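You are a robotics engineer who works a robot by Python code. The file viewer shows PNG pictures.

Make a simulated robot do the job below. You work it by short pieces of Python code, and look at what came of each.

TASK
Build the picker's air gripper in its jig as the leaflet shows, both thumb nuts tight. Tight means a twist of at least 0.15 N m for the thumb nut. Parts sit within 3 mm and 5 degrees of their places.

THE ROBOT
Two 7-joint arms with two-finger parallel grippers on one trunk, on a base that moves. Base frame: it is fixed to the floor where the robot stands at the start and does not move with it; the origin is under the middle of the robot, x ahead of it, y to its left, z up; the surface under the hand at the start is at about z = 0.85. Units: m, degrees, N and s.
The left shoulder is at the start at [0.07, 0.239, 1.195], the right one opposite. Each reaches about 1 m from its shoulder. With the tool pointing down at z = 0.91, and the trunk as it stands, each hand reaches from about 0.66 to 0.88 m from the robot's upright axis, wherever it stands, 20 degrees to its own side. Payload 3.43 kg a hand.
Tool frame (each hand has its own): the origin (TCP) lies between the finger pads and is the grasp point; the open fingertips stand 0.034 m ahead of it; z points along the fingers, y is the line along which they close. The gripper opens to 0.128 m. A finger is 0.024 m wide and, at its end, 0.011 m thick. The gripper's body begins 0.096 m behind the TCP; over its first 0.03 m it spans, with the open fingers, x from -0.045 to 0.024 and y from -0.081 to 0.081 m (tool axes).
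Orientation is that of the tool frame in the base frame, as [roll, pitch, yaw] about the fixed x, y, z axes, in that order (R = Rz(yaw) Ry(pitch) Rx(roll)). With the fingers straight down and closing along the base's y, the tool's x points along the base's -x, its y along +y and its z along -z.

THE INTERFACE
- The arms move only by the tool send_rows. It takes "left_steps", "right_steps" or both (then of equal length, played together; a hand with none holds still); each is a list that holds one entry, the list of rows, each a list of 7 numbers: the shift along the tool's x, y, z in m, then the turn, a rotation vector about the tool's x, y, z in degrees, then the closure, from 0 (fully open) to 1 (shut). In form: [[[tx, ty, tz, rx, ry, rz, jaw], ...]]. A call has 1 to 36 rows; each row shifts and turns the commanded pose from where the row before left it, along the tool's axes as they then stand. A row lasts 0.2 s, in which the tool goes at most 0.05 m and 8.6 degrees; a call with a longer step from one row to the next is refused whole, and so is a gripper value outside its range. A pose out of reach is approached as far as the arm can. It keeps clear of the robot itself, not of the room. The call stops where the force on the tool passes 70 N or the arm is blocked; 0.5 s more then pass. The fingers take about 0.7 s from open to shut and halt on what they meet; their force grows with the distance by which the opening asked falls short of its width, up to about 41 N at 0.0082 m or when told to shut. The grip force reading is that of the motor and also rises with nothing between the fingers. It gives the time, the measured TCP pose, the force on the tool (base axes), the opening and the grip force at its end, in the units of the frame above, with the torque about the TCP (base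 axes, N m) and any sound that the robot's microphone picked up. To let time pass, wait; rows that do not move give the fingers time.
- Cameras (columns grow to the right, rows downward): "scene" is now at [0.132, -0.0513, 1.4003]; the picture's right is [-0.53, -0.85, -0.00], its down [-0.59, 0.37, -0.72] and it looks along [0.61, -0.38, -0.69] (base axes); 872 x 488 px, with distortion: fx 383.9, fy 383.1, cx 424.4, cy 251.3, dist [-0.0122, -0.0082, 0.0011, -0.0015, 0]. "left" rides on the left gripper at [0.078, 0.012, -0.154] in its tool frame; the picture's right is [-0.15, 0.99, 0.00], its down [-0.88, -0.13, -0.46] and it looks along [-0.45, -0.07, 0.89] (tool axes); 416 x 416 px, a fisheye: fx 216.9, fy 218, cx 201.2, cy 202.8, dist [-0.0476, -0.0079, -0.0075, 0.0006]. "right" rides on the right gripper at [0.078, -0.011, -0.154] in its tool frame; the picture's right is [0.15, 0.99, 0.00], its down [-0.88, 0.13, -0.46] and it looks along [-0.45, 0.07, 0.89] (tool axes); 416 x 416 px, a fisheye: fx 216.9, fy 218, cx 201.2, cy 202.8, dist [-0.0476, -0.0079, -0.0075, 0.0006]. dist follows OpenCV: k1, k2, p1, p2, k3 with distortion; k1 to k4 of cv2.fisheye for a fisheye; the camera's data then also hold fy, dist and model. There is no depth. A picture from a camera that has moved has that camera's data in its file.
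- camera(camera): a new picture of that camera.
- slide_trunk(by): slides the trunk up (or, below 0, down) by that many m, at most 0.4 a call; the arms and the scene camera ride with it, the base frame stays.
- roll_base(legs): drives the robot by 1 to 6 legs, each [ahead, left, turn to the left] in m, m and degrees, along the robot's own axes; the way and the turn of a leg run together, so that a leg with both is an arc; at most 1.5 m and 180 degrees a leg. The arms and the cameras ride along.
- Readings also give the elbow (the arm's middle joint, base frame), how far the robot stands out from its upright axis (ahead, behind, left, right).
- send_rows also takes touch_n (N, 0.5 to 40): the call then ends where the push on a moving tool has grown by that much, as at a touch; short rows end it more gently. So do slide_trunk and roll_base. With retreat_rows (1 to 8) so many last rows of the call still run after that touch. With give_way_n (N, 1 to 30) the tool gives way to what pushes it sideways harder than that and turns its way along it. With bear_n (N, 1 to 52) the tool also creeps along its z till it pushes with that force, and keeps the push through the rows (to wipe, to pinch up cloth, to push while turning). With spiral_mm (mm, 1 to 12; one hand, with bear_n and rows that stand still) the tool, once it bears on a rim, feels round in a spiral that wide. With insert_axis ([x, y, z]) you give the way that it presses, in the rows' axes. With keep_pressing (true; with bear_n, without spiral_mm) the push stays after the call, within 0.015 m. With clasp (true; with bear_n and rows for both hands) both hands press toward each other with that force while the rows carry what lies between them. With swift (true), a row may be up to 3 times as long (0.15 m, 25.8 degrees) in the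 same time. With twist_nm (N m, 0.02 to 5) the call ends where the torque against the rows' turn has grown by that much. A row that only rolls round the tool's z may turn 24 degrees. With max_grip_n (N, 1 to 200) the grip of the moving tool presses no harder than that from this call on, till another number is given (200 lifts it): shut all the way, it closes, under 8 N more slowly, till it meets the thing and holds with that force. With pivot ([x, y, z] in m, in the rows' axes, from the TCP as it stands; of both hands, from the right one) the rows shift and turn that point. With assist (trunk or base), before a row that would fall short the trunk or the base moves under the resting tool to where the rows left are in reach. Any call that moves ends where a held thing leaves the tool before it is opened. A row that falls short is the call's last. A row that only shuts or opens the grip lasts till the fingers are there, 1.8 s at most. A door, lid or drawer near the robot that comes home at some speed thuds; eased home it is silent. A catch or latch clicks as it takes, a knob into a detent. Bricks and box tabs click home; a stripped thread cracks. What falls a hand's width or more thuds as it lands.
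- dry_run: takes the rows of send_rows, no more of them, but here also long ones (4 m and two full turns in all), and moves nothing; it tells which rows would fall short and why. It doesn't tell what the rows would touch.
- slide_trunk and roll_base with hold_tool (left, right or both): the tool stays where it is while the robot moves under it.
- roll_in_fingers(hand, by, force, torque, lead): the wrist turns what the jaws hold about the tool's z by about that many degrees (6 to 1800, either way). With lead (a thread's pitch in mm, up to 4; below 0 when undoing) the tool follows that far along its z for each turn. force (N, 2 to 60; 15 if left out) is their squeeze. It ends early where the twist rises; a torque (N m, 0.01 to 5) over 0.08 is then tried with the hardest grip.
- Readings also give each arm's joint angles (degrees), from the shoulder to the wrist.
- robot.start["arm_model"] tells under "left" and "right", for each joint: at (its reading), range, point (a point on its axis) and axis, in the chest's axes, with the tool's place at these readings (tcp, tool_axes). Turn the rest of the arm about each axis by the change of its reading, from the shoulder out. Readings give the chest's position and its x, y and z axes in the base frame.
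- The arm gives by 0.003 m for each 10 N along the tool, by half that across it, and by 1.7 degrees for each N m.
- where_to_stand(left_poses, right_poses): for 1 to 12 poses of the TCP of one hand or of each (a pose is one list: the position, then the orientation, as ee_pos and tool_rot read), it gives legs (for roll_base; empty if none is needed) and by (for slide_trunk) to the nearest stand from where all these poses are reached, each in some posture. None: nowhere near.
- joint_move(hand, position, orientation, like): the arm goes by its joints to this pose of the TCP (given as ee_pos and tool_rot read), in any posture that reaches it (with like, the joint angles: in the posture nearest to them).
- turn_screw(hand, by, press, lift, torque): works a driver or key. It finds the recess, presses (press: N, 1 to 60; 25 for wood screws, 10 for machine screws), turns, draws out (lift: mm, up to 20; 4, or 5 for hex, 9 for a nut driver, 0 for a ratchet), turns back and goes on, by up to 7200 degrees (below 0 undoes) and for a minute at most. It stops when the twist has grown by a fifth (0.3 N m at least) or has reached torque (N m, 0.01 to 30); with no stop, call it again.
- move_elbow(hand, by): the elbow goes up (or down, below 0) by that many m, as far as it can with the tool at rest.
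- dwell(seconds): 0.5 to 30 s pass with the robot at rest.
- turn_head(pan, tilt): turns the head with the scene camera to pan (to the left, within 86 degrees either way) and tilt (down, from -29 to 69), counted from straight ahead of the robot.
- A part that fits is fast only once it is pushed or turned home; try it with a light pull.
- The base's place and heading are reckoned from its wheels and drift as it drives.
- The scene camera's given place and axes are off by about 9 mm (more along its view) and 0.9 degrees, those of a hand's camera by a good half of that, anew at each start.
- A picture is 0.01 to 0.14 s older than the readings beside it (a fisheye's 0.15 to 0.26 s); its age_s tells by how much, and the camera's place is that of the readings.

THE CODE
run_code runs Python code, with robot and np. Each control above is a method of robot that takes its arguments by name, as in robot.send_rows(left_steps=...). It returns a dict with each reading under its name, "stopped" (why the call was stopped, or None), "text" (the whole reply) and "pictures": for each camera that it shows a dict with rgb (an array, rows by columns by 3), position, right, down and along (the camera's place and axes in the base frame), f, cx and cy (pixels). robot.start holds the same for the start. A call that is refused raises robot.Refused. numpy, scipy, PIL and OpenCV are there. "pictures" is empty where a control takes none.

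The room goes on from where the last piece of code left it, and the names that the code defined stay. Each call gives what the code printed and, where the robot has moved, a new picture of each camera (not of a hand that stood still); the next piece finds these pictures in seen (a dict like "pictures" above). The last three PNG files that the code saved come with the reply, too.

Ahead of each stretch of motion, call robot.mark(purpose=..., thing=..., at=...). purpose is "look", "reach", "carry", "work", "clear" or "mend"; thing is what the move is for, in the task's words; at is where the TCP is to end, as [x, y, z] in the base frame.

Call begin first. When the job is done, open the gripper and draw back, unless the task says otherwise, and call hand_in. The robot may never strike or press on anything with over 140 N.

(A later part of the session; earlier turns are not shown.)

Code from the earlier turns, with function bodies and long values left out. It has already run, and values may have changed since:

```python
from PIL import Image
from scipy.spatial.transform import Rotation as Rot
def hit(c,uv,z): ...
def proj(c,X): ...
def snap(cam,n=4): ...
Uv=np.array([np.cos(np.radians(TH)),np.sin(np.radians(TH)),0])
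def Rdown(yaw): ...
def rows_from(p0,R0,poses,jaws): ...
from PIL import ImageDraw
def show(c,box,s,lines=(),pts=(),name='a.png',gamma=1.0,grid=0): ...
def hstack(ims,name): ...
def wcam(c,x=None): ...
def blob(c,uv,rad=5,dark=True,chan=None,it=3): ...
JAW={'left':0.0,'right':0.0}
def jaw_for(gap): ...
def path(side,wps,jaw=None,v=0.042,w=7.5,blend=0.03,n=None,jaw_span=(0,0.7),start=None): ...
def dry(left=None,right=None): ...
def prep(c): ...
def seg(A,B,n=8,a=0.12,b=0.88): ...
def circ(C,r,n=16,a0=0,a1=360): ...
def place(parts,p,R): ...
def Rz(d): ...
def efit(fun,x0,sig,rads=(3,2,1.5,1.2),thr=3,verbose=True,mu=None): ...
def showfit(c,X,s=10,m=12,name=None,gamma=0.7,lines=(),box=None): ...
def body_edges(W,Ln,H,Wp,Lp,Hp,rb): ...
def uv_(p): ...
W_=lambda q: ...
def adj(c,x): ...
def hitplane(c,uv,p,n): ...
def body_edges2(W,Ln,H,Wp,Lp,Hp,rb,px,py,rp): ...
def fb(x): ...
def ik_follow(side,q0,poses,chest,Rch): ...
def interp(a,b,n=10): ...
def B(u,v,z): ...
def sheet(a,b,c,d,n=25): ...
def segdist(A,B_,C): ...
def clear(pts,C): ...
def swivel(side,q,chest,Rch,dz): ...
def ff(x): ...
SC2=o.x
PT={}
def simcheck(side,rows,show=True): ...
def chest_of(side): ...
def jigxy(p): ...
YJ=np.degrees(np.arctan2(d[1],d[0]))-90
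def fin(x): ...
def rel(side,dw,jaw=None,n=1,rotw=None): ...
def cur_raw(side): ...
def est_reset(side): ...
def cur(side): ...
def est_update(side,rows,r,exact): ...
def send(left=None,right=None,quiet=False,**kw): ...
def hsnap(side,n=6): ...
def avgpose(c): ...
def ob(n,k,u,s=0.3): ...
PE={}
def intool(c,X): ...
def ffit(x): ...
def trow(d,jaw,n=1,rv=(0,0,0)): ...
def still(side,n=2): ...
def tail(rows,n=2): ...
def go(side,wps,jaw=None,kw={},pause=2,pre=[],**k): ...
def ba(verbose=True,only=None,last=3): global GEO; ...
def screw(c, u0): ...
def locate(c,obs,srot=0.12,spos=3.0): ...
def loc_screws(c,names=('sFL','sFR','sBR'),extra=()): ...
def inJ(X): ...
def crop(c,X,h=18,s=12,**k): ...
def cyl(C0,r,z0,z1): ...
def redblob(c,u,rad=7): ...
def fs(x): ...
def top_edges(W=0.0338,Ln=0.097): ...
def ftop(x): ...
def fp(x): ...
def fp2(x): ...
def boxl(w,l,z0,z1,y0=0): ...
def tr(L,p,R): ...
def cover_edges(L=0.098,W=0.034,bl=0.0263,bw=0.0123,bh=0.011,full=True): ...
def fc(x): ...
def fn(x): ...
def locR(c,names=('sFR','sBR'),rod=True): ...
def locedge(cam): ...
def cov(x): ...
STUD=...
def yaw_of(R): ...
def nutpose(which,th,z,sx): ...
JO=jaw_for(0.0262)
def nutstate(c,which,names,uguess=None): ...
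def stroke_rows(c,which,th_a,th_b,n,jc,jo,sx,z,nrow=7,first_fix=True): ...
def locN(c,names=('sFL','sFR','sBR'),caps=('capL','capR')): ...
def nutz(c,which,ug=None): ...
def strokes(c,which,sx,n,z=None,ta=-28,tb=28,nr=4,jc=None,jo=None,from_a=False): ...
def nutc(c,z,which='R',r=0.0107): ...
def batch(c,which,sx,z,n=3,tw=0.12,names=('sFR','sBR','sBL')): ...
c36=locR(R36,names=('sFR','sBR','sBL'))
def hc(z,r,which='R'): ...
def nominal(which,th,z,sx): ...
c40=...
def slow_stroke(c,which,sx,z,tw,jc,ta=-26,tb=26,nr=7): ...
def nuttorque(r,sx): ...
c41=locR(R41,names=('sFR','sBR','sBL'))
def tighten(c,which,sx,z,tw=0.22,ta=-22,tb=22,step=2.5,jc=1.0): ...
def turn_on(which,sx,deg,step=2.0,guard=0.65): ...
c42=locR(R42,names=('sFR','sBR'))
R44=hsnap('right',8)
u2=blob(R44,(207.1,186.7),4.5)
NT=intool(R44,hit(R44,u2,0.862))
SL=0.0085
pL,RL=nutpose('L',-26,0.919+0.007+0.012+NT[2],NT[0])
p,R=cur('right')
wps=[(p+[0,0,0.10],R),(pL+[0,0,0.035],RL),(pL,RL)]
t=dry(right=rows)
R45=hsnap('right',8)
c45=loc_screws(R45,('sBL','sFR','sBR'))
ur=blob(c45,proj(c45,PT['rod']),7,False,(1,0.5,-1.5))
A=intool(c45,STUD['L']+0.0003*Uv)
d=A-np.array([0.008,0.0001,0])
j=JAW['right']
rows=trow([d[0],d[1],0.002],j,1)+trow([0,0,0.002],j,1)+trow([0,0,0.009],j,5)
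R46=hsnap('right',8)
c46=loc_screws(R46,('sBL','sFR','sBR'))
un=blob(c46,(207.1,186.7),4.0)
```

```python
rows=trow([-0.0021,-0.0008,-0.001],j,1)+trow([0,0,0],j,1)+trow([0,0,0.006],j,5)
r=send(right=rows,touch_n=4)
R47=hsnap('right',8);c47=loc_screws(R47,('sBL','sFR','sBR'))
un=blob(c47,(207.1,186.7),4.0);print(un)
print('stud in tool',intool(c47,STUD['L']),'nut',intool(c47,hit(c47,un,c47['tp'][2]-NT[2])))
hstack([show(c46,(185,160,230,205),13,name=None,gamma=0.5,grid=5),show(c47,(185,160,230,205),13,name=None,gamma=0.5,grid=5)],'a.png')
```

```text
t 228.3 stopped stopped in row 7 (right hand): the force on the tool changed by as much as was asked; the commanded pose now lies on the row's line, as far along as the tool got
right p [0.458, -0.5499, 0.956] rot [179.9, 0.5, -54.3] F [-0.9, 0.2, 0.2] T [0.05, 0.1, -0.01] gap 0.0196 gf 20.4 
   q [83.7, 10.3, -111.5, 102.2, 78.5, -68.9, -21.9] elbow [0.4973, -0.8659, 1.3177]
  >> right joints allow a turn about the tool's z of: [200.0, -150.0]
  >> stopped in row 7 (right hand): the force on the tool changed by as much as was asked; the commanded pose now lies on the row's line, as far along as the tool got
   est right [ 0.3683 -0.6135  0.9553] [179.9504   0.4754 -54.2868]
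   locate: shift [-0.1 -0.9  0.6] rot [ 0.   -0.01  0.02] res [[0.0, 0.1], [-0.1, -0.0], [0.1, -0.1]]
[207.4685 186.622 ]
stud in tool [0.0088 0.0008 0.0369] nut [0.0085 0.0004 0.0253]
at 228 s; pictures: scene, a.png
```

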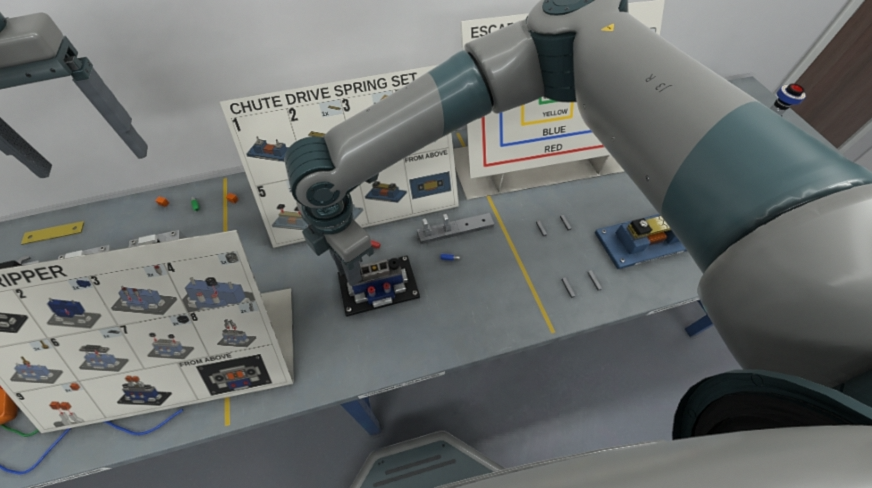

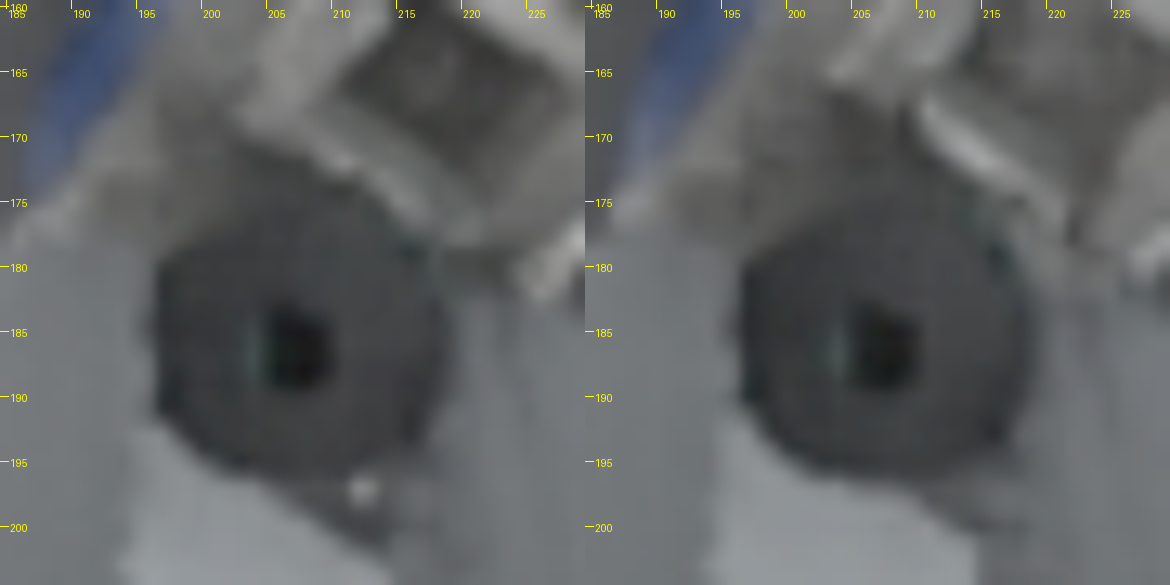

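```python
robot.mark(purpose='work',thing='second thumb nut',at=[float(x) for x in nutpose('L',26,0.954,SL)[0]])
p,R=cur('right');sx=0.0083;C=p+R@np.array([sx,0.0003,0]);P_=[]
for t in np.linspace(0,52,9)[1:]:
    R1=R@Rot.from_rotvec([0,0,np.radians(t)]).as_matrix();P_.append((C-R1@np.array([sx,0.0003,0]),R1))
rows=still('right',2)+tail(rows_from(p,R,P_,[j]*8),2)
r=send(right=rows,bear_n=4,twist_nm=0.15);nuttorque(r,sx)
R48=hsnap('right',8);c48=loc_screws(R48,('sBR','sFR'),extra=[(PT['rod'],blob(wcam(R48),proj(R48,PT['rod']),7,False,(1,0.5,-1.5)),.6)])
un=blob(c48,(207.1,186.7),4.0);print(un)
print('stud in tool',intool(c48,STUD['L']),'nut',intool(c48,hit(c48,un,c48['tp'][2]-NT[2])),'theta',YJ+90-yaw_of(c48['tR']))
show(c48,(90,80,300,290),4,name='a.png',gamma=0.7,grid=20,pts=[PT[n] for n in('sFL','sFR','sBL','sBR','capL','capR','rod')]+[STUD['L'],STUD['R']]);
```

```text
t 230.9 stopped None
right p [0.4653, -0.5478, 0.9525] rot [-179.9, 0.1, -106.2] F [-0.8, 2.8, 0.7] T [-0.03, 0.03, 0.02] gap 0.0196 gf 20.3 
   q [79.6, 11.4, -106.6, 100.8, 75.5, -73.7, 28.0] elbow [0.4966, -0.8718, 1.2899]
  >> right joints allow a turn about the tool's z of: [150.0, -200.0]
   est right [ 0.3759 -0.6134  0.9522] [-179.9257    0.0836 -106.2122]
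   torque about the nut [-0.108  0.004  0.033] F [-0.8, 2.8, 0.7]
   locate: shift [-0.4 -0.9  0.9] rot [-0.03 -0.01  0.03] res [[0.1, -0.1], [-0.2, -0.1], [0.8, 1.2]]
[208.0457 186.506 ]
stud in tool [0.0091 0.0005 0.0341] nut [0.0087 0.0009 0.0253] theta 26.059910459515137
at 231 s; pictures: scene, right, a.png
```

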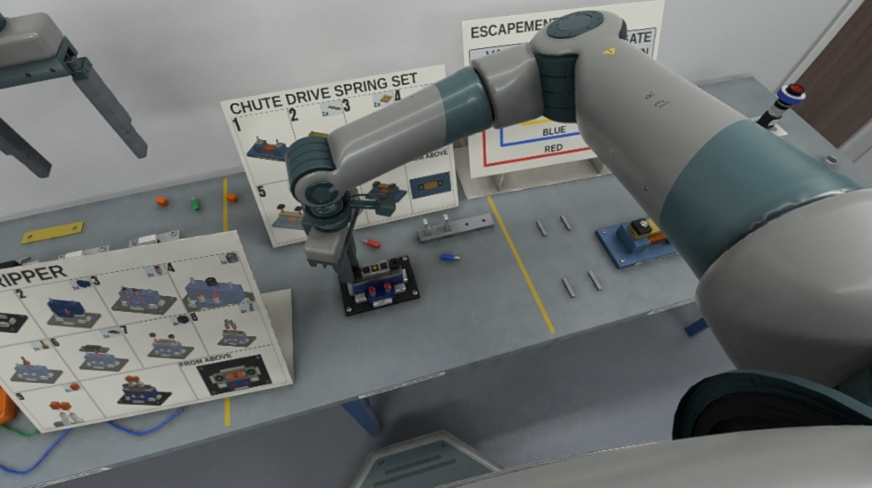

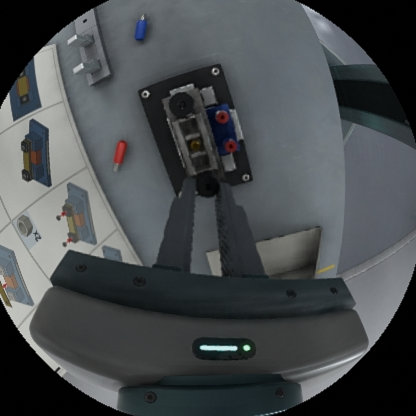

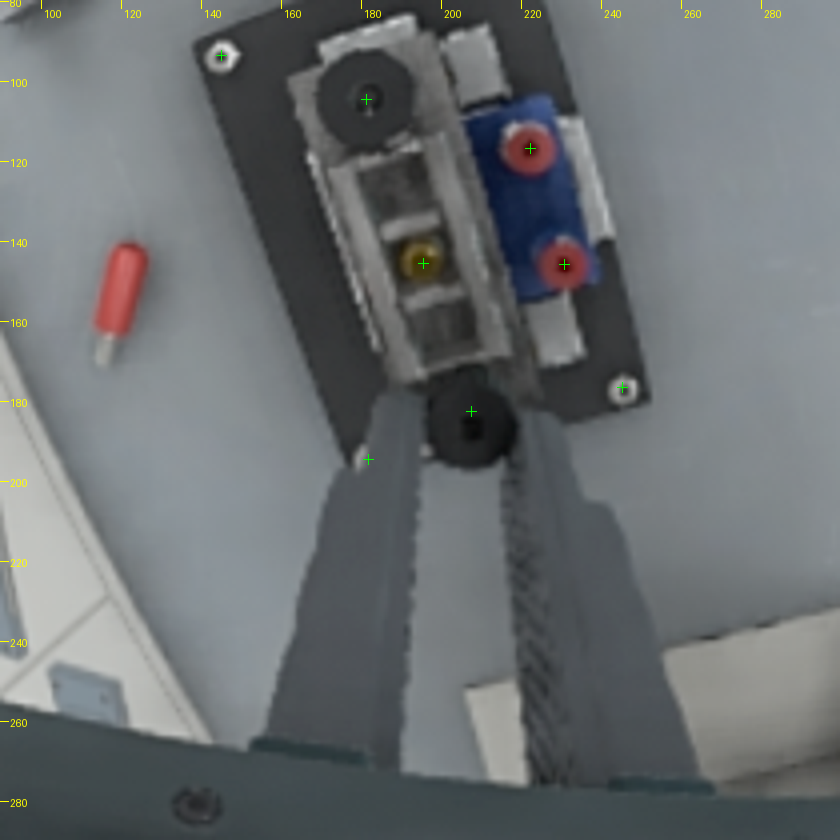

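```python
SLX=0.0088
def corrected(c,which,sx,z,th,g=0.6):
    """pose at the nominal angle th, with part g of the measured offset"""
    A=intool(c,STUD[which]);R=Rdown(YJ+90-th)
    a=np.array([sx+g*(A[0]-sx),g*A[1],0]);p=STUD[which]-R@a;p[2]=z+g*(c['tp'][2]-z)
    return dict(tp=p,tR=R)
def report(P,which='L',name=None,names=('sBR','sFR','sFL')):
    c=loc_screws(P,names);print('   stud in tool',intool(c,STUD[which]),'theta %.1f z %.4f'%(YJ+90-yaw_of(c['tR']),c['tp'][2]))
    return c
c48=report(R48)
rows=[[0,0,0,0,0,0,JO]]+strokes(corrected(c48,'L',SLX,c48['tp'][2],26,1.0),'L',SLX,2,z=0.9495)
r=send(right=rows,swift=True,twist_nm=0.12)
R49=hsnap('right',6);c49=report(R49)
hstack([show(c48,(183,160,233,210),12,name=None,gamma=0.5,grid=5),show(c49,(183,160,233,210),12,name=None,gamma=0.5,grid=5,lines=[hc(0.9275,0.003,'L')])],'a.png')
```

```text
locate: shift [-0.4 -1.2 -0. ] rot [-0.01 -0.    0.06] res [[-0.0, 0.1], [-0.0, -0.0], [0.1, -0.1]]
   stud in tool [0.0088 0.0006 0.0332] theta 26.0 z 0.9522
t 237.1 stopped None
right p [0.4639, -0.5497, 0.9487] rot [179.9, 0.1, -108.3] F [-0.5, 0.4, 0.3] T [0.04, 0.0, 0.01] gap 0.0257 gf 0.1 
   q [79.1, 11.5, -106.6, 100.6, 75.3, -73.6, 29.8] elbow [0.4929, -0.8742, 1.2895]
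  >> right joints allow a turn about the tool's z of: [160.0, -200.0]
   reading-expected mm [-1.6 -1.4 -1.3] deg [ 0.07  0.19 -0.04]
   est right [ 0.3748 -0.614   0.9489] [ 179.9717    0.0735 -108.233 ]
   locate: shift [-0.3 -1.4 -0.6] rot [-0.01 -0.   -0.08] res [[-0.0, -0.1], [0.1, 0.1], [-0.1, 0.0]]
   stud in tool [ 0.0077 -0.0003  0.0292] theta 28.2 z 0.9483
at 237 s; pictures: scene, right, a.png
```

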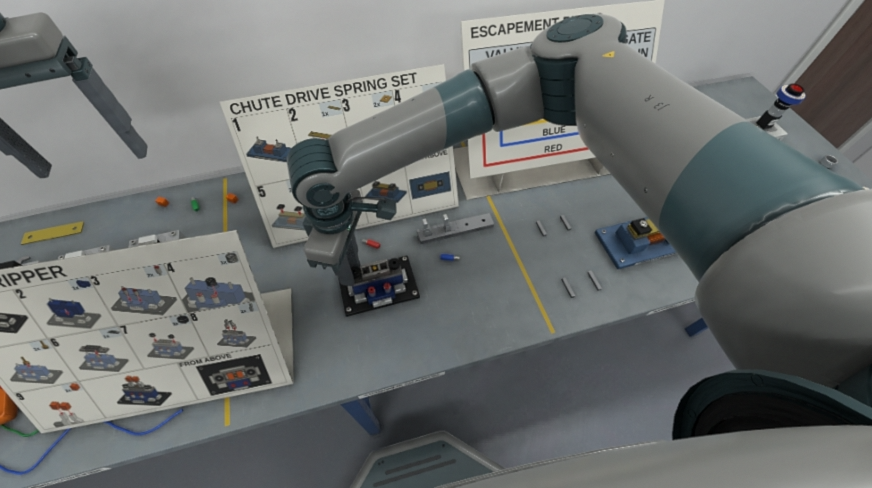

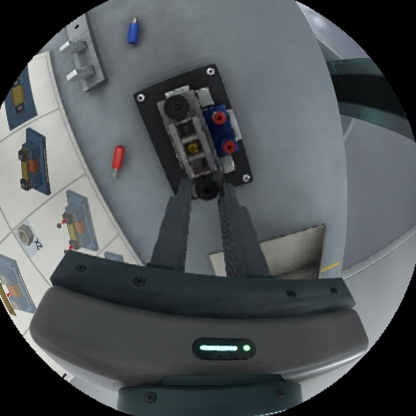

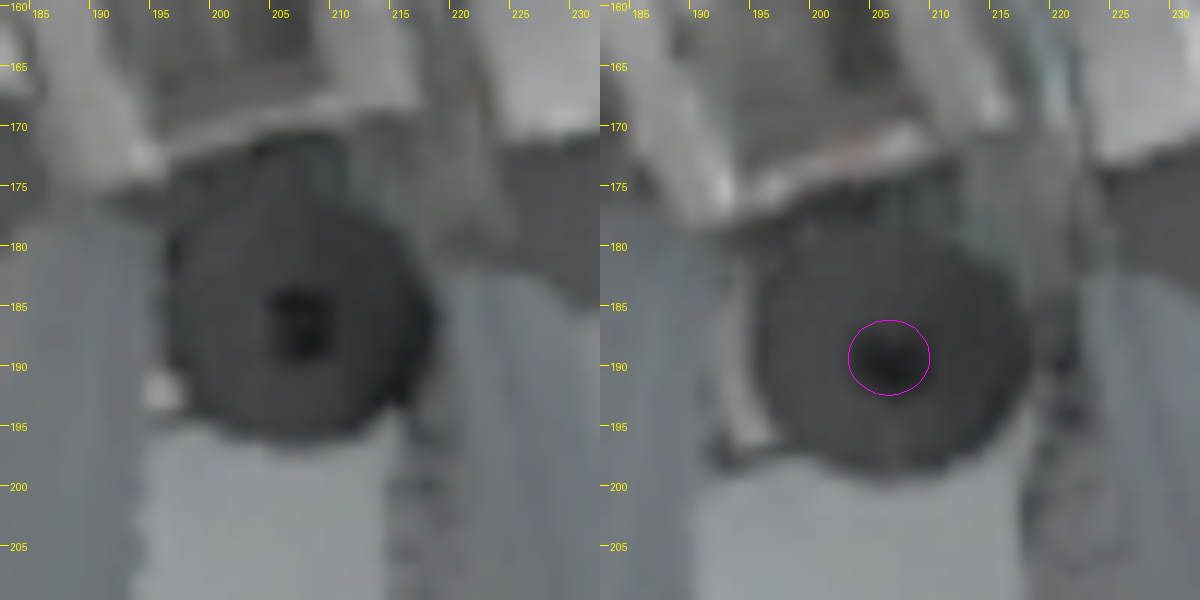

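```python
c=c49;HIST=[c49]
for k in range(6):
    P,r=batch(corrected(c,'L',SLX,0.9495,28),'L',SLX,0.9495)
    if P is None:break
    c=report(P);HIST.append(c)
hstack([show(x,(190,168,225,208),8,name=None,gamma=0.5,grid=10,lines=[hc(0.922,0.003,'L')]) for x in HIST[-5:]],'a.png')
```

```text
reading-expected mm [ 0.2 -1.4 -0.3] deg [-0.06  0.09  0.14]
   est right [ 0.3753 -0.6139  0.9495] [ 179.9559    0.0425 -108.1877]
t 245.6 stopped None F [0.6, 0.3, -0.1] T [0.01, -0.01, 0.01] gap 0.0257
   locate: shift [-0.1 -1.9 -0.6] rot [-0.01 -0.    0.07] res [[-0.0, 0.1], [0.0, -0.0], [0.1, -0.1]]
   stud in tool [0.0076 0.0006 0.03  ] theta 28.0 z 0.9490
   reading-expected mm [-0.2 -1.4 -0.8] deg [ 0.1   0.02 -0.34]
   est right [ 0.3753 -0.6135  0.9497] [ 179.9387    0.0625 -108.2729]
t 253.6 stopped None F [0.3, 0.3, -1.5] T [0.01, 0.0, 0.01] gap 0.0257
   locate: shift [-0.4 -2.4 -0.7] rot [-0.01 -0.    1.26] res [[-0.0, 0.1], [-0.1, -0.0], [0.3, -0.1]]
   stud in tool [0.0074 0.0004 0.0299] theta 26.9 z 0.9489
   reading-expected mm [ 0.3 -3.1  0.4] deg [ 0.23  0.05 -0.26]
   est right [ 0.3755 -0.6134  0.9501] [ 179.9012    0.1063 -108.3372]
t 261.9 stopped None F [-0.5, -0.7, 0.2] T [-0.01, -0.01, -0.05] gap 0.0257
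   locate: shift [-0.4 -2.9 -0.6] rot [-0.  -0.   0.6] res [[-0.0, 0.1], [-0.2, -0.0], [0.3, -0.1]]
   stud in tool [0.0072 0.0007 0.0305] theta 27.6 z 0.9496
   reading-expected mm [-0.3 -2.8 -0.5] deg [-0.01  0.17  0.24]
   est right [ 0.3755 -0.613   0.95  ] [ 179.8656    0.0849 -108.2768]
t 269.8 stopped None F [-0.6, -0.2, -0.1] T [0.03, 0.03, -0.06] gap 0.0258
   locate: shift [-0.5 -3.3 -0.3] rot [-0.01 -0.    2.86] res [[-0.0, 0.2], [-0.1, -0.1], [0.2, -0.1]]
   stud in tool [0.0071 0.0009 0.0307] theta 25.3 z 0.9497
   reading-expected mm [-0.3 -3.1  0. ] deg [-0.35  0.21  0.26]
   est right [ 0.3754 -0.6126  0.9499] [ 179.8608   -0.0171 -108.2109]
t 278.0 stopped None F [0.5, 0.6, -1.0] T [0.01, 0.02, -0.01] gap 0.0267
   locate: shift [ 0.  -3.4 -0.8] rot [-0.01 -0.01  0.5 ] res [[-0.1, 0.1], [-0.1, 0.0], [0.3, -0.2]]
   stud in tool [0.0074 0.0009 0.0301] theta 27.6 z 0.9491
   reading-expected mm [-0.2 -3.6 -0.7] deg [ 0.19  0.02 -0.27]
   est right [ 0.3753 -0.6126  0.95  ] [ 179.8333    0.0225 -108.2786]
t 286.7 stopped None F [-0.3, -0.5, -0.2] T [-0.02, -0.02, -0.03] gap 0.0258
   locate: shift [ 0.1 -2.4 -0.3] rot [-0.01 -0.   -0.11] res [[-0.0, -0.2], [0.1, 0.1], [-0.1, 0.0]]
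   stud in tool [0.0084 0.0002 0.0306] theta 28.3 z 0.9496
at 287 s; pictures: scene, a.png
```

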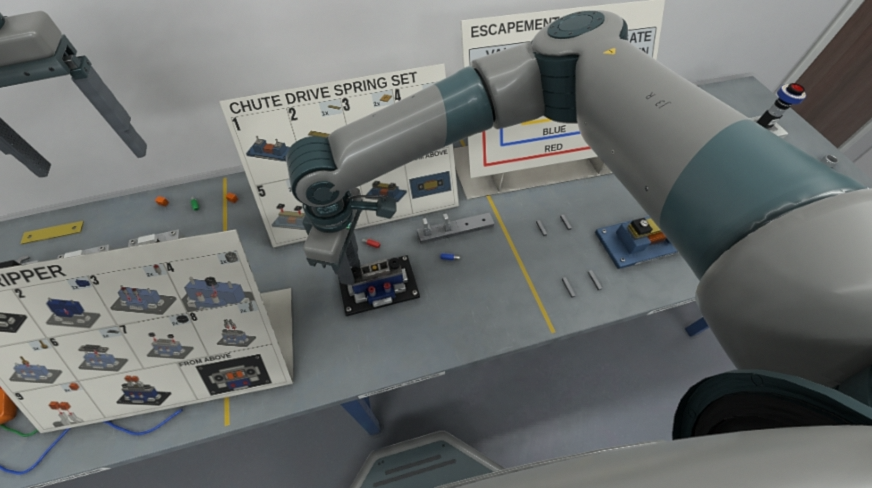

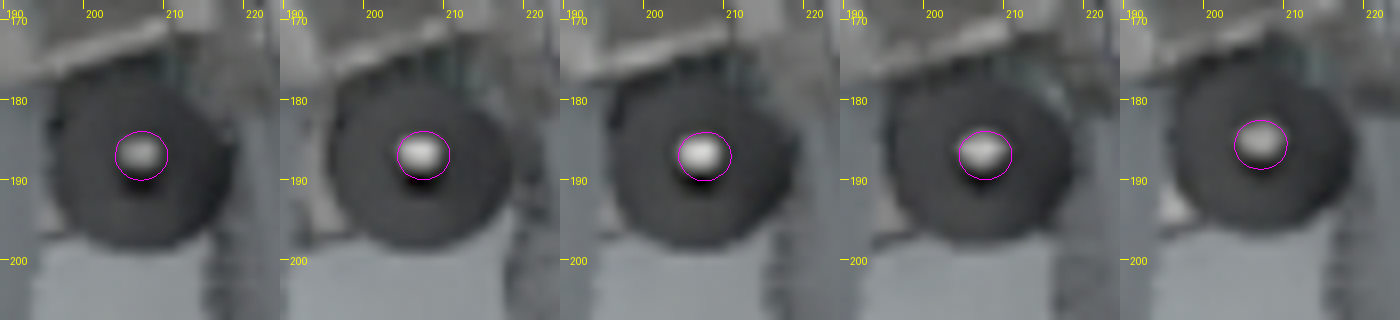

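```python
def batch2(c,which,sx,z,n=3,tw=0.14,jc=None):
    rows=strokes(c,which,sx,n,z=z,jc=jc)[:-1]
    if JAW['right']>JO+0.01: rows=[[0,0,0,0,0,0,JO]]+rows
    r=send(right=rows,swift=True,twist_nm=tw,quiet=True);print('t',r['time'],'stopped',r['stopped'],'gap',r['right_finger_gap'],'gf',r['right_gripper_force'])
    return hsnap('right',6),r,nuttorque(r,sx)
for k in range(4):
    P,r,T=batch2(corrected(c,'L',SLX,0.9495,28),'L',SLX,0.9495,jc=jaw_for(0.017))
    c=report(P);HIST.append(c)
    if r['stopped'] or T>0.075:break
hstack([show(x,(190,168,225,208),8,name=None,gamma=0.5,grid=10,lines=[hc(0.922,0.003,'L')]) for x in HIST[-5:]],'a.png')
```

```text
reading-expected mm [-0.  -2.8 -0.3] deg [ 0.02 -0.05  0.27]
   est right [ 0.3753 -0.613   0.9498] [ 179.841     0.0319 -108.2114]
t 294.8 stopped None gap 0.0204 gf 15.2
   torque about the nut [-0.003 -0.07  -0.005] F [-1.3, 1.5, 0.2]
   locate: shift [-0.6 -2.9  0.1] rot [-0.01 -0.    2.87] res [[-0.1, 0.1], [-0.1, -0.0], [0.3, -0.1]]
   stud in tool [0.0072 0.0004 0.0309] theta 25.2 z 0.9499
   reading-expected mm [-0.6 -3.6 -1. ] deg [0.05 0.13 0.3 ]
   est right [ 0.3753 -0.613   0.9493] [ 179.8053    0.0273 -108.136 ]
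t 303.6 stopped None gap 0.0203 gf 16.2
   torque about the nut [-0.017 -0.042  0.056] F [-0.4, 0.9, 0.0]
   locate: shift [-0.6 -3.1 -0.2] rot [-0.01 -0.    2.22] res [[-0.1, 0.2], [-0.1, -0.0], [0.2, -0.2]]
   stud in tool [0.0072 0.0005 0.0301] theta 25.8 z 0.9491
   est right [ 0.3719 -0.6145  0.9502] [179.7826  -0.205  -85.7605]
t 310.4 stopped stopped in row 22 (right hand): the torque grew by the amount asked; the commanded pose is now the measured one gap 0.0206 gf 16.1
   torque about the nut [ 0.052 -0.005 -0.175] F [-0.5, -0.4, 0.0]
   locate: shift [ 0.8 -0.6 -0.4] rot [ 0.   -0.   -3.51] res [[0.2, -0.2], [0.0, 0.1], [-0.3, 0.1]]
   stud in tool [0.0072 0.0003 0.0309] theta 9.1 z 0.9498
at 310 s; pictures: scene, right, a.png
```

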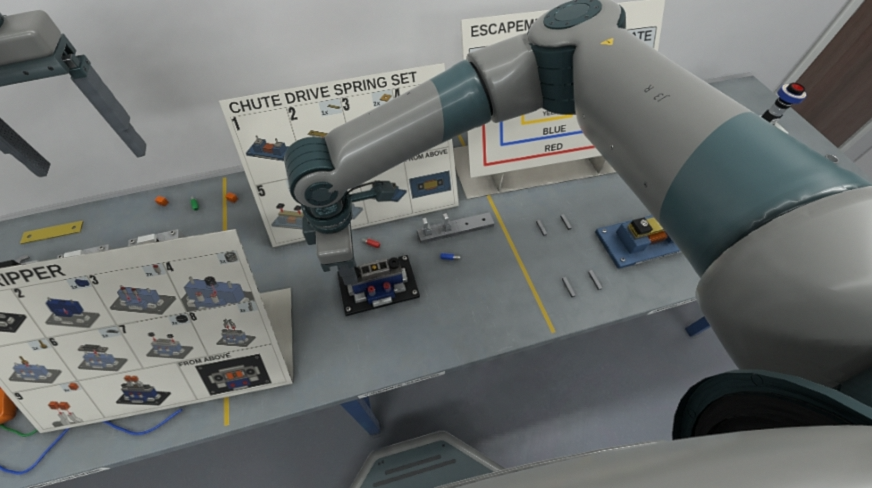

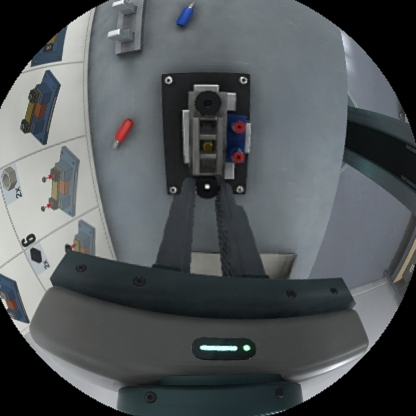

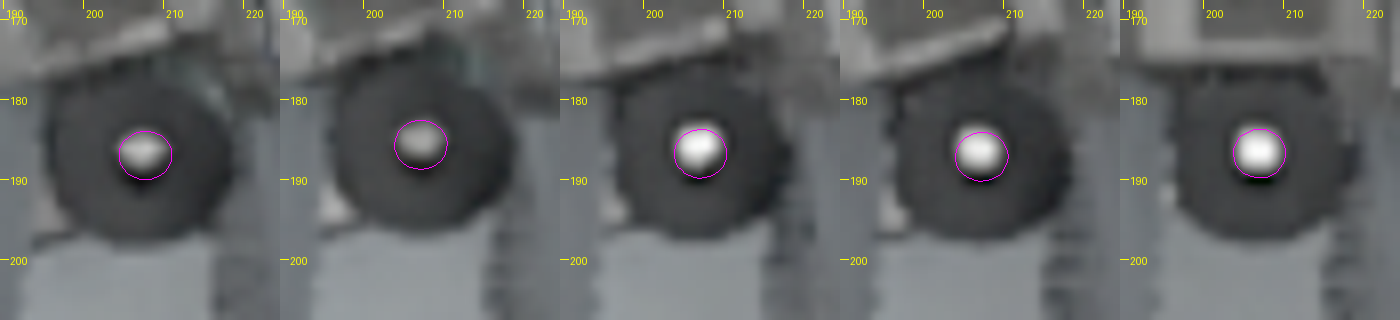

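```python
th=YJ+90-yaw_of(cur('right')[1]);print(th)
r=tighten(corrected(c,'L',0.008,0.9495,th),'L',0.008,0.9495,tw=0.27,ta=-24,tb=24,step=2.0)
```

```text
5.638451122810011
t 313.1 stopped None
right p [0.4587, -0.5517, 0.9495] rot [180.0, 0.2, -55.8] F [-1.6, 0.2, 0.1] T [-0.02, -0.07, 0.03] gap 0.0199 gf 41.4 
   q [82.7, 10.5, -111.2, 101.9, 77.5, -69.5, -20.6] elbow [0.4981, -0.8658, 1.3107]
  >> right joints allow a turn about the tool's z of: [200.0, -150.0]
   reading-expected mm [ 0.5 -0.8 -0.5] deg [ 0.31 -0.16  0.41]
   est right [ 0.368  -0.6152  0.9498] [179.8461   0.0389 -55.9153]
   torque about the nut [-0.025 -0.118  0.04 ] F [-1.6, 0.2, 0.1]
t 318.4 stopped stopped in row 19 (right hand): the torque grew by the amount asked; the commanded pose is now the measured one
right p [0.4627, -0.5499, 0.9506] rot [179.9, -0.3, -88.5] F [-0.5, -0.5, 0.6] T [-0.02, 0.0, -0.23] gap 0.0199 gf 41.2 
   q [80.6, 10.7, -108.4, 100.8, 76.5, -72.5, 10.9] elbow [0.4947, -0.8699, 1.2979]
  >> right joints allow a turn about the tool's z of: [180.0, -180.0]
  >> stopped in row 19 (right hand): the torque grew by the amount asked; the commanded pose is now the measured one
   est right [ 0.3727 -0.6142  0.9502] [179.9166  -0.3651 -88.4762]
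   torque about the nut [-0.    -0.015 -0.226] F [-0.5, -0.5, 0.6]
at 318 s; pictures: scene
```

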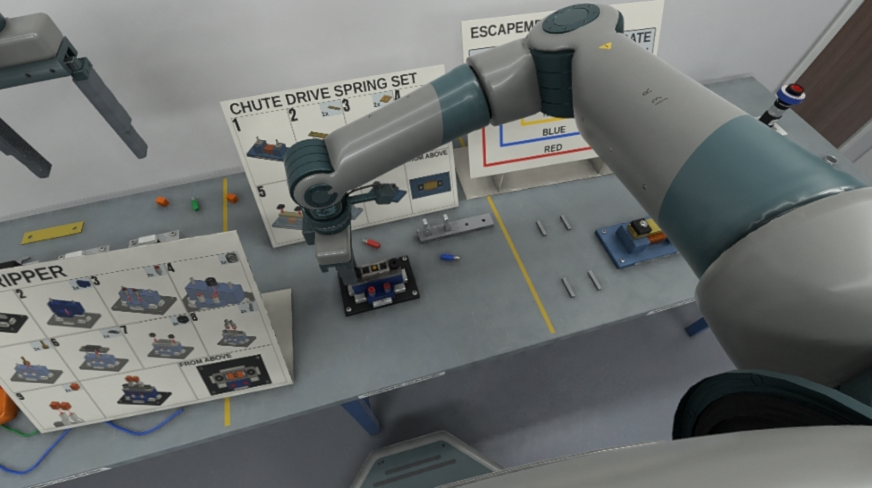

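```python
R50=hsnap('right',10)
ims=[]
for nm in['L0','L1','L2','L3','L4','L5','L6','L7','L8','L9']:
    x=globals()[nm];im=Image.fromarray(np.asarray(x['rgb'])).resize((300,300));ImageDraw.Draw(im).text((3,3),nm,fill=(255,255,0));ims.append(im)
o=Image.new('RGB',(1500,600))
for i,im in enumerate(ims):o.paste(im,(300*(i%5),300*(i//5)))
o.save('a.png')
S9=adj(snap('scene',16),SC2+PE['S4'])
show(S9,(0,300,300,440),5,name='b.png',grid=20);
```

```text
at 318 s; pictures: a.png, b.png
```

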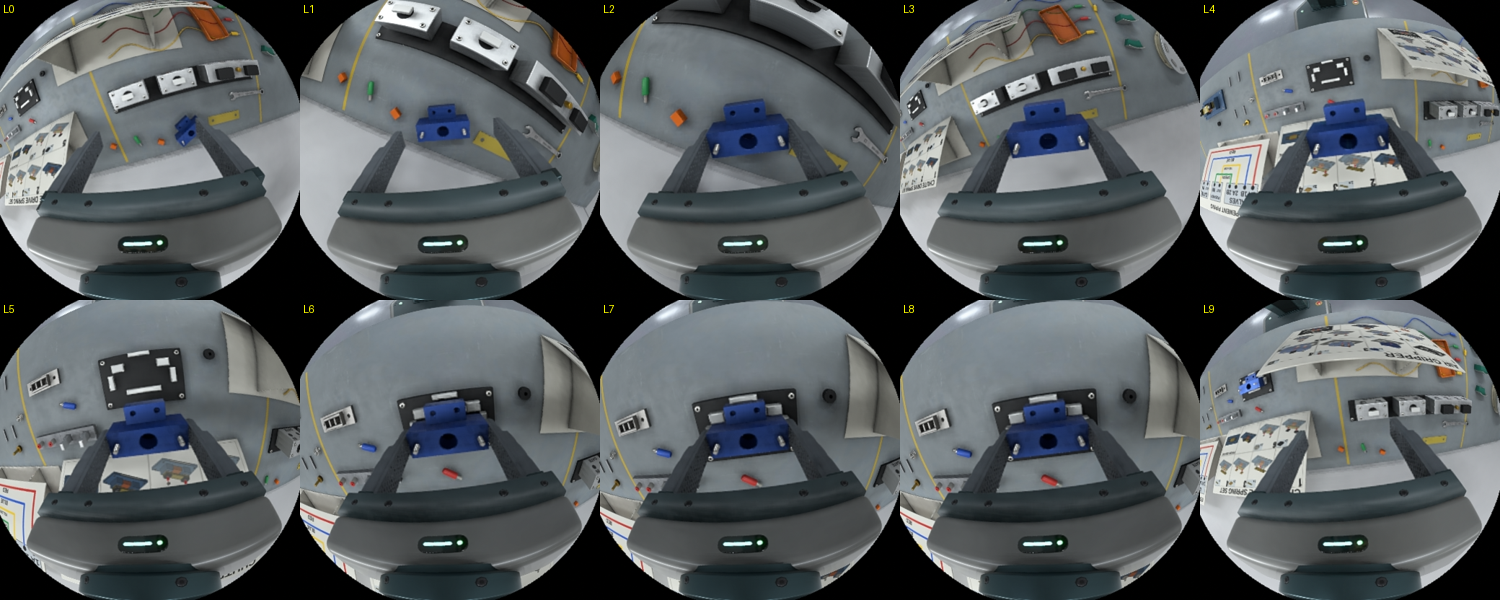

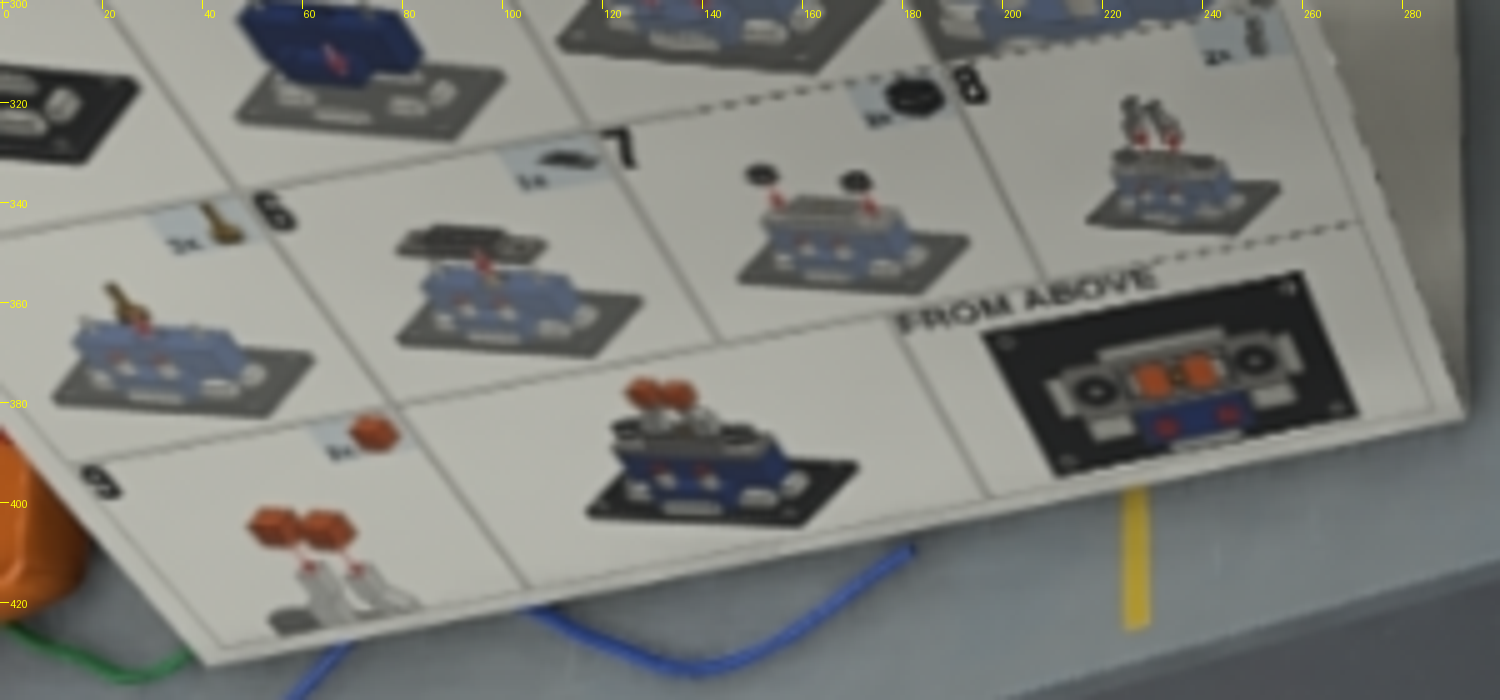

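```python
am=robot.start['arm_model']['right']
print([ (j['range']) for j in am['joints']] if 'joints' in am else am)
c50=report(R50,names=('sBR','sFR','sFL','sBL'))
V=[('42',c42),('41',c41),('36',c36),('45',c45),('47',c47),('48',c48),('49',c49),('50',c50)]
mid=(PT['j1']+PT['j2'])/2-[0,0,0.025]
ims=[crop(cc,mid,h=40,s=4.5,gamma=0.9,pts=[PT['j1'],PT['j2']]) for n,cc in V]
o=Image.new('RGB',(1440,720))
for i,im in enumerate(ims):o.paste(im,(360*(i%4),360*(i//4)))
o.save('a.png')
C=ba(False)
ims=[crop(C[k],mid,h=40,s=4.5,gamma=0.9,pts=[PT['j1'],PT['j2']]) for k in ['R3','R4','R5','R7','R16','R12','R23','R29']]
o=Image.new('RGB',(1440,720))
for i,im in enumerate(ims):o.paste(im,(360*(i%4),360*(i//4)))
o.save('b.png')
```

```text
{'at': [23.72, 123.74, -14.78, 123.7, 122.23, -83.02, 20.27], 'range': [[-66.0, 170.0], [-23.0, 147.0], [-147.0, 147.0], [2.0, 144.0], [-164.0, 164.0], [-115.0, 115.0], [-172.0, 172.0]], 'point': [[0.0664, -0.1606, 0.0009], [0.0664, -0.2367, 0.0011], [0.0375, -0.3434, 0.0666], [0.0017, -0.5971, 0.2259], [0.1135, -0.5852, 0.2306], [0.3268, -0.5066, 0.2036], [0.3271, -0.5068, 0.1486]], 'axis': [[0.0, -1.0, 0.0023], [-0.9143, -0.0009, -0.405], [-0.225, -0.8304, 0.5097], [-0.0924, 0.539, 0.8372], [0.9318, 0.3433, -0.1182], [0.3463, -0.9381, 0.0052], [0.005, -0.0037, -1.0]], 'slides': [False, False, False, False, False, False, False], 'tcp': [0.328, -0.5075, -0.0324], 'tool_axes': [[-1.0, 0.0001, -0.005], [0.0001, 1.0, -0.0037], [0.005, -0.0037, -1.0]]}
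   locate: shift [ 0.3 -0.8 -0.3] rot [ 0.01 -0.   -0.93] res [[0.2, -0.2], [0.0, 0.1], [-0.1, 0.0], [-0.1, 0.0]]
   stud in tool [0.0073 0.0006 0.031 ] theta 9.3 z 0.9500
at 318 s; pictures: a.png, b.png
```

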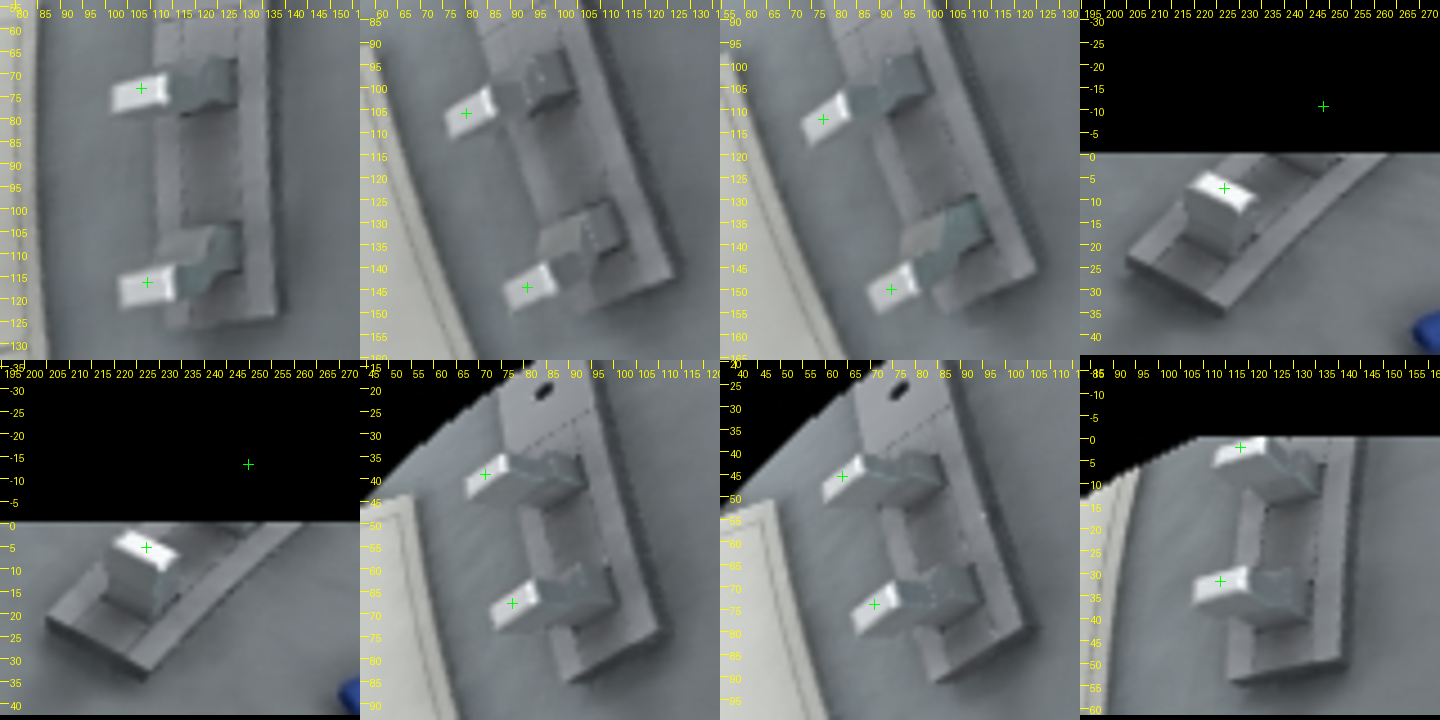

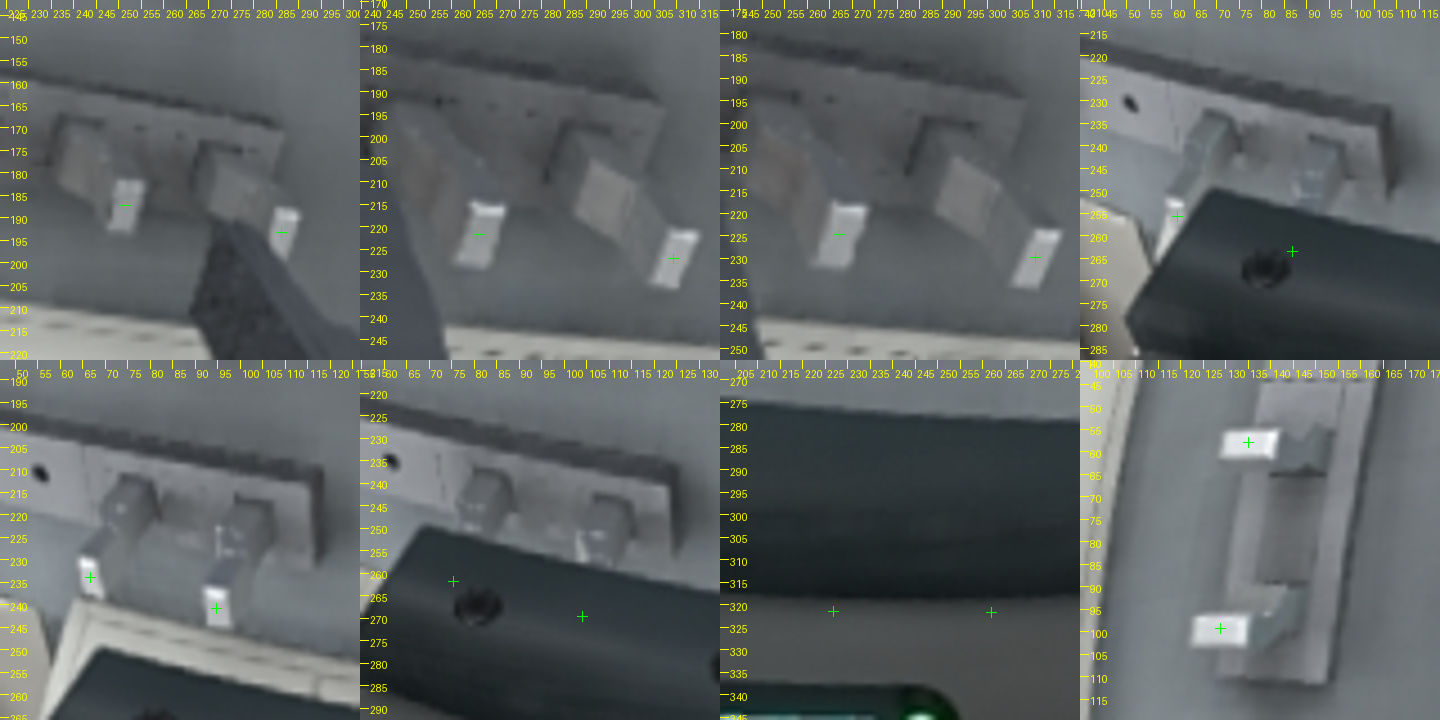

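```python
def jawlines(T,yaw,off=0.006,wu=0.007,wf=0.007,wt=0.003,zf=(-0.0475,-0.034),zt=-0.018):
    """T tip top centre; tip lies +off to the left of the foot at heading yaw"""
    Rr=Rz(yaw);f=lambda u,v,z:T+Rr@np.array([u,v,z])
    rect=lambda v0,w,z:[f(-wu,v0-w,z),f(wu,v0-w,z),f(wu,v0+w,z),f(-wu,v0+w,z),f(-wu,v0-w,z)]
    L=[rect(0,wt,0),(rect(-off,wf,zf[0]),(0,255,0)),(rect(-off,wf,zf[1]),(0,255,255))]
    for su in(-1,1):
        for sv in(-1,1):L.append(([f(su*wu,sv*wt,0),f(su*wu,sv*wt,zt),f(su*wu,-off+sv*wf,zf[1]),f(su*wu,-off+sv*wf,zf[0])],(255,255,0)))
    return L
VV=[C['R4'],C['R29'],c42,C['R16']]
o=Image.new('RGB',(1440,720))
for i,cc in enumerate(VV):
    o.paste(crop(cc,PT['j1']-[0,0,0.022],h=22,s=8.1,gamma=1.0),(360*i,0))
    o.paste(crop(cc,PT['j1']-[0,0,0.022],h=22,s=8.1,gamma=1.0,lines=jawlines(PT['j1'],YJ)),(360*i,360))
from PIL import ImageOps
o.save('a.png')
print(np.degrees(np.arctan2(*(PT['j1']-PT['j2'])[[1,0]]))-90,YJ)
```

```text
9.757524337927379 9.877932188570682
at 318 s; pictures: a.png
```

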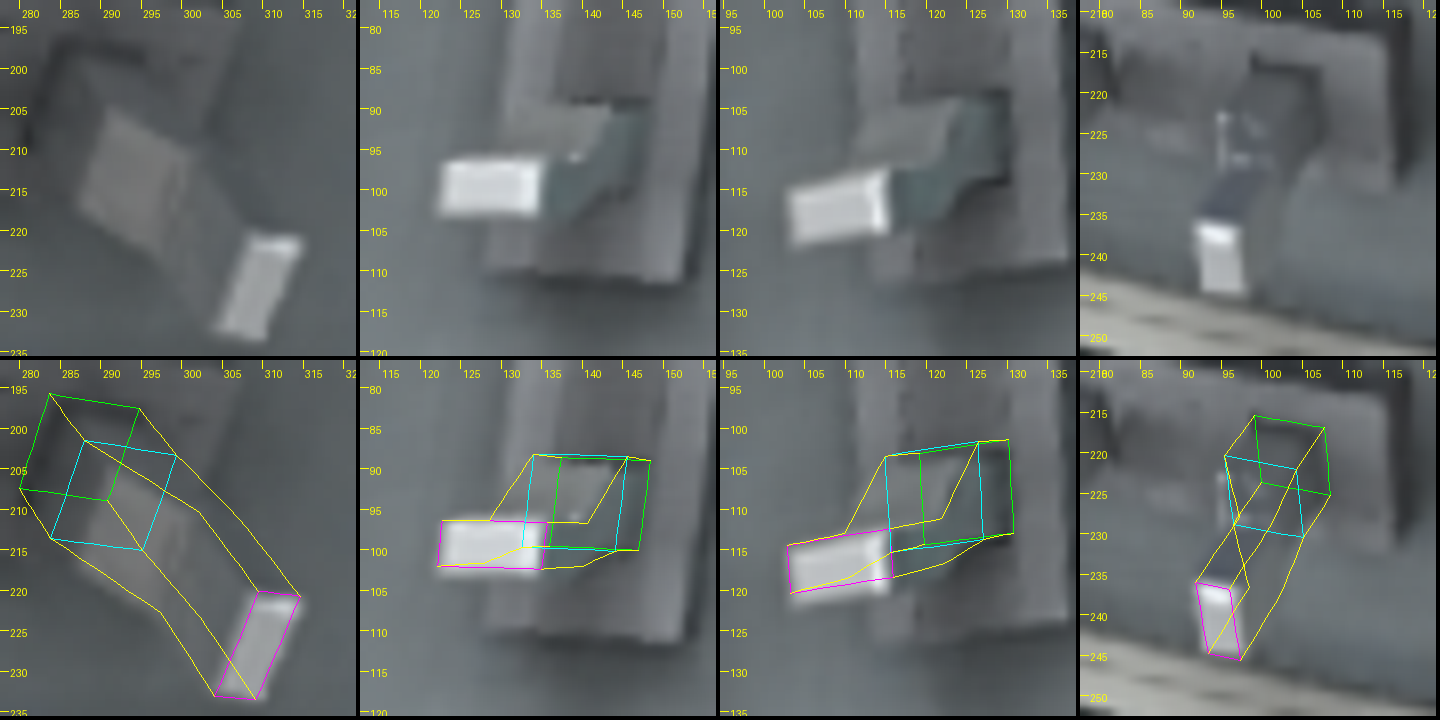

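```python
Vj=Rz(YJ)@np.array([0,1.,0]);Uj=Rz(YJ)@np.array([1.,0,0])
p,R=cur('right');RA=Rdown(YJ+90-180);Rm=Rdown(YJ+90-94)
gA=PT['j2']-0.002*Vj;gA[2]=PT['j2'][2]-0.025+0.034
hA=gA+[0,0,0.04]
p1=p+[0,0,0.035];pm=(p1+hA)/2;pm[2]=0.99
wps=[(p1,R),(pm,Rm),(hA+[0,0,0.012],Rdown(YJ+90-170)),(hA,RA)]
JAW0=JAW['right'];JAW['right']=jaw_for(0.03)
rows=[[0,0,0,0,0,0,jaw_for(0.03)]]+tail(path('right',wps,jaw_for(0.034),v=0.04,w=8.3,blend=0.025),3);JAW['right']=JAW0
print(len(rows));simcheck('right',rows);print(dry(right=rows)[:600])
```

```text
28
right rows 28 link axes to leaflet 0.130 chute 0.195 end elbow [ 0.2906 -1.1088  1.2753] q [ 74.  36. -96.  98.  75. -77. 153.]
every row is in reach
at 318 s; pictures: scene
```

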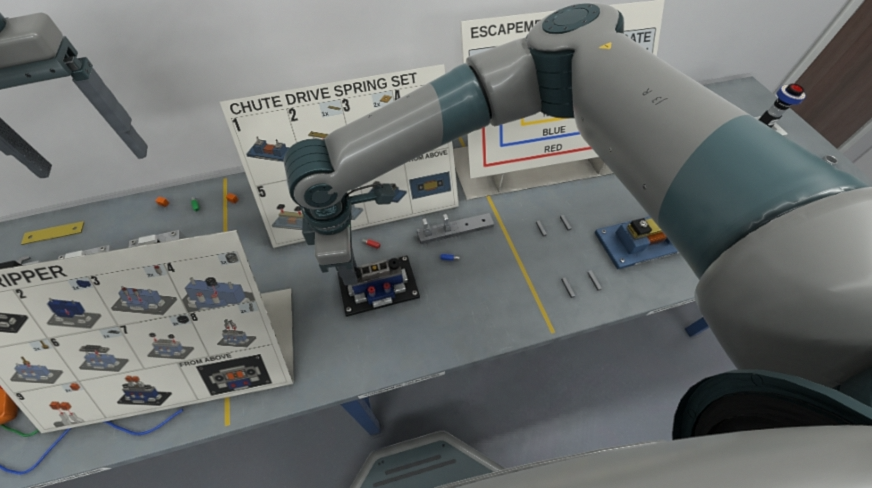

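```python
robot.mark(purpose='clear',thing='second thumb nut',at=[float(x) for x in p1])
r=send(right=rows[:1],quiet=True)
robot.mark(purpose='reach',thing='first jaw',at=[float(x) for x in gA])
r=send(right=rows[1:])
R51=hsnap('right',8)
hstack([crop(R51,PT['j2']-[0,0,0.01],h=40,s=8,gamma=0.9),crop(R51,PT['j2']-[0,0,0.01],h=40,s=8,gamma=0.9,lines=jawlines(PT['j2'],YJ,wf=0.0065,wu=0.0065)+jawlines(PT['j1'],YJ,wf=0.0065,wu=0.0065))],'a.png')
```

```text
reading-expected mm [0.1 0.5 0.5] deg [-0.06  0.04  0.51]
   est right [ 0.3727 -0.614   0.9505] [179.9002  -0.3973 -88.2235]
t 324.4 stopped None
right p [0.5867, -0.7478, 0.9544] rot [-179.8, -0.2, 100.2] F [0.1, 0.3, 0.0] T [-0.02, 0.0, -0.02] gap 0.0325 gf 0.0 
   q [73.6, 35.9, -94.9, 97.2, 74.7, -77.3, 152.1] elbow [0.4509, -1.0522, 1.2756]
  >> right joints allow a turn about the tool's z of: [20.0, -320.0]
   reading-expected mm [ 0.1 -0.2 -2. ] deg [0.23 0.16 0.1 ]
   est right [ 0.4641 -0.8294  0.9558] [-179.9277   -0.0488  100.1638]
at 324 s; pictures: scene, right, a.png
```

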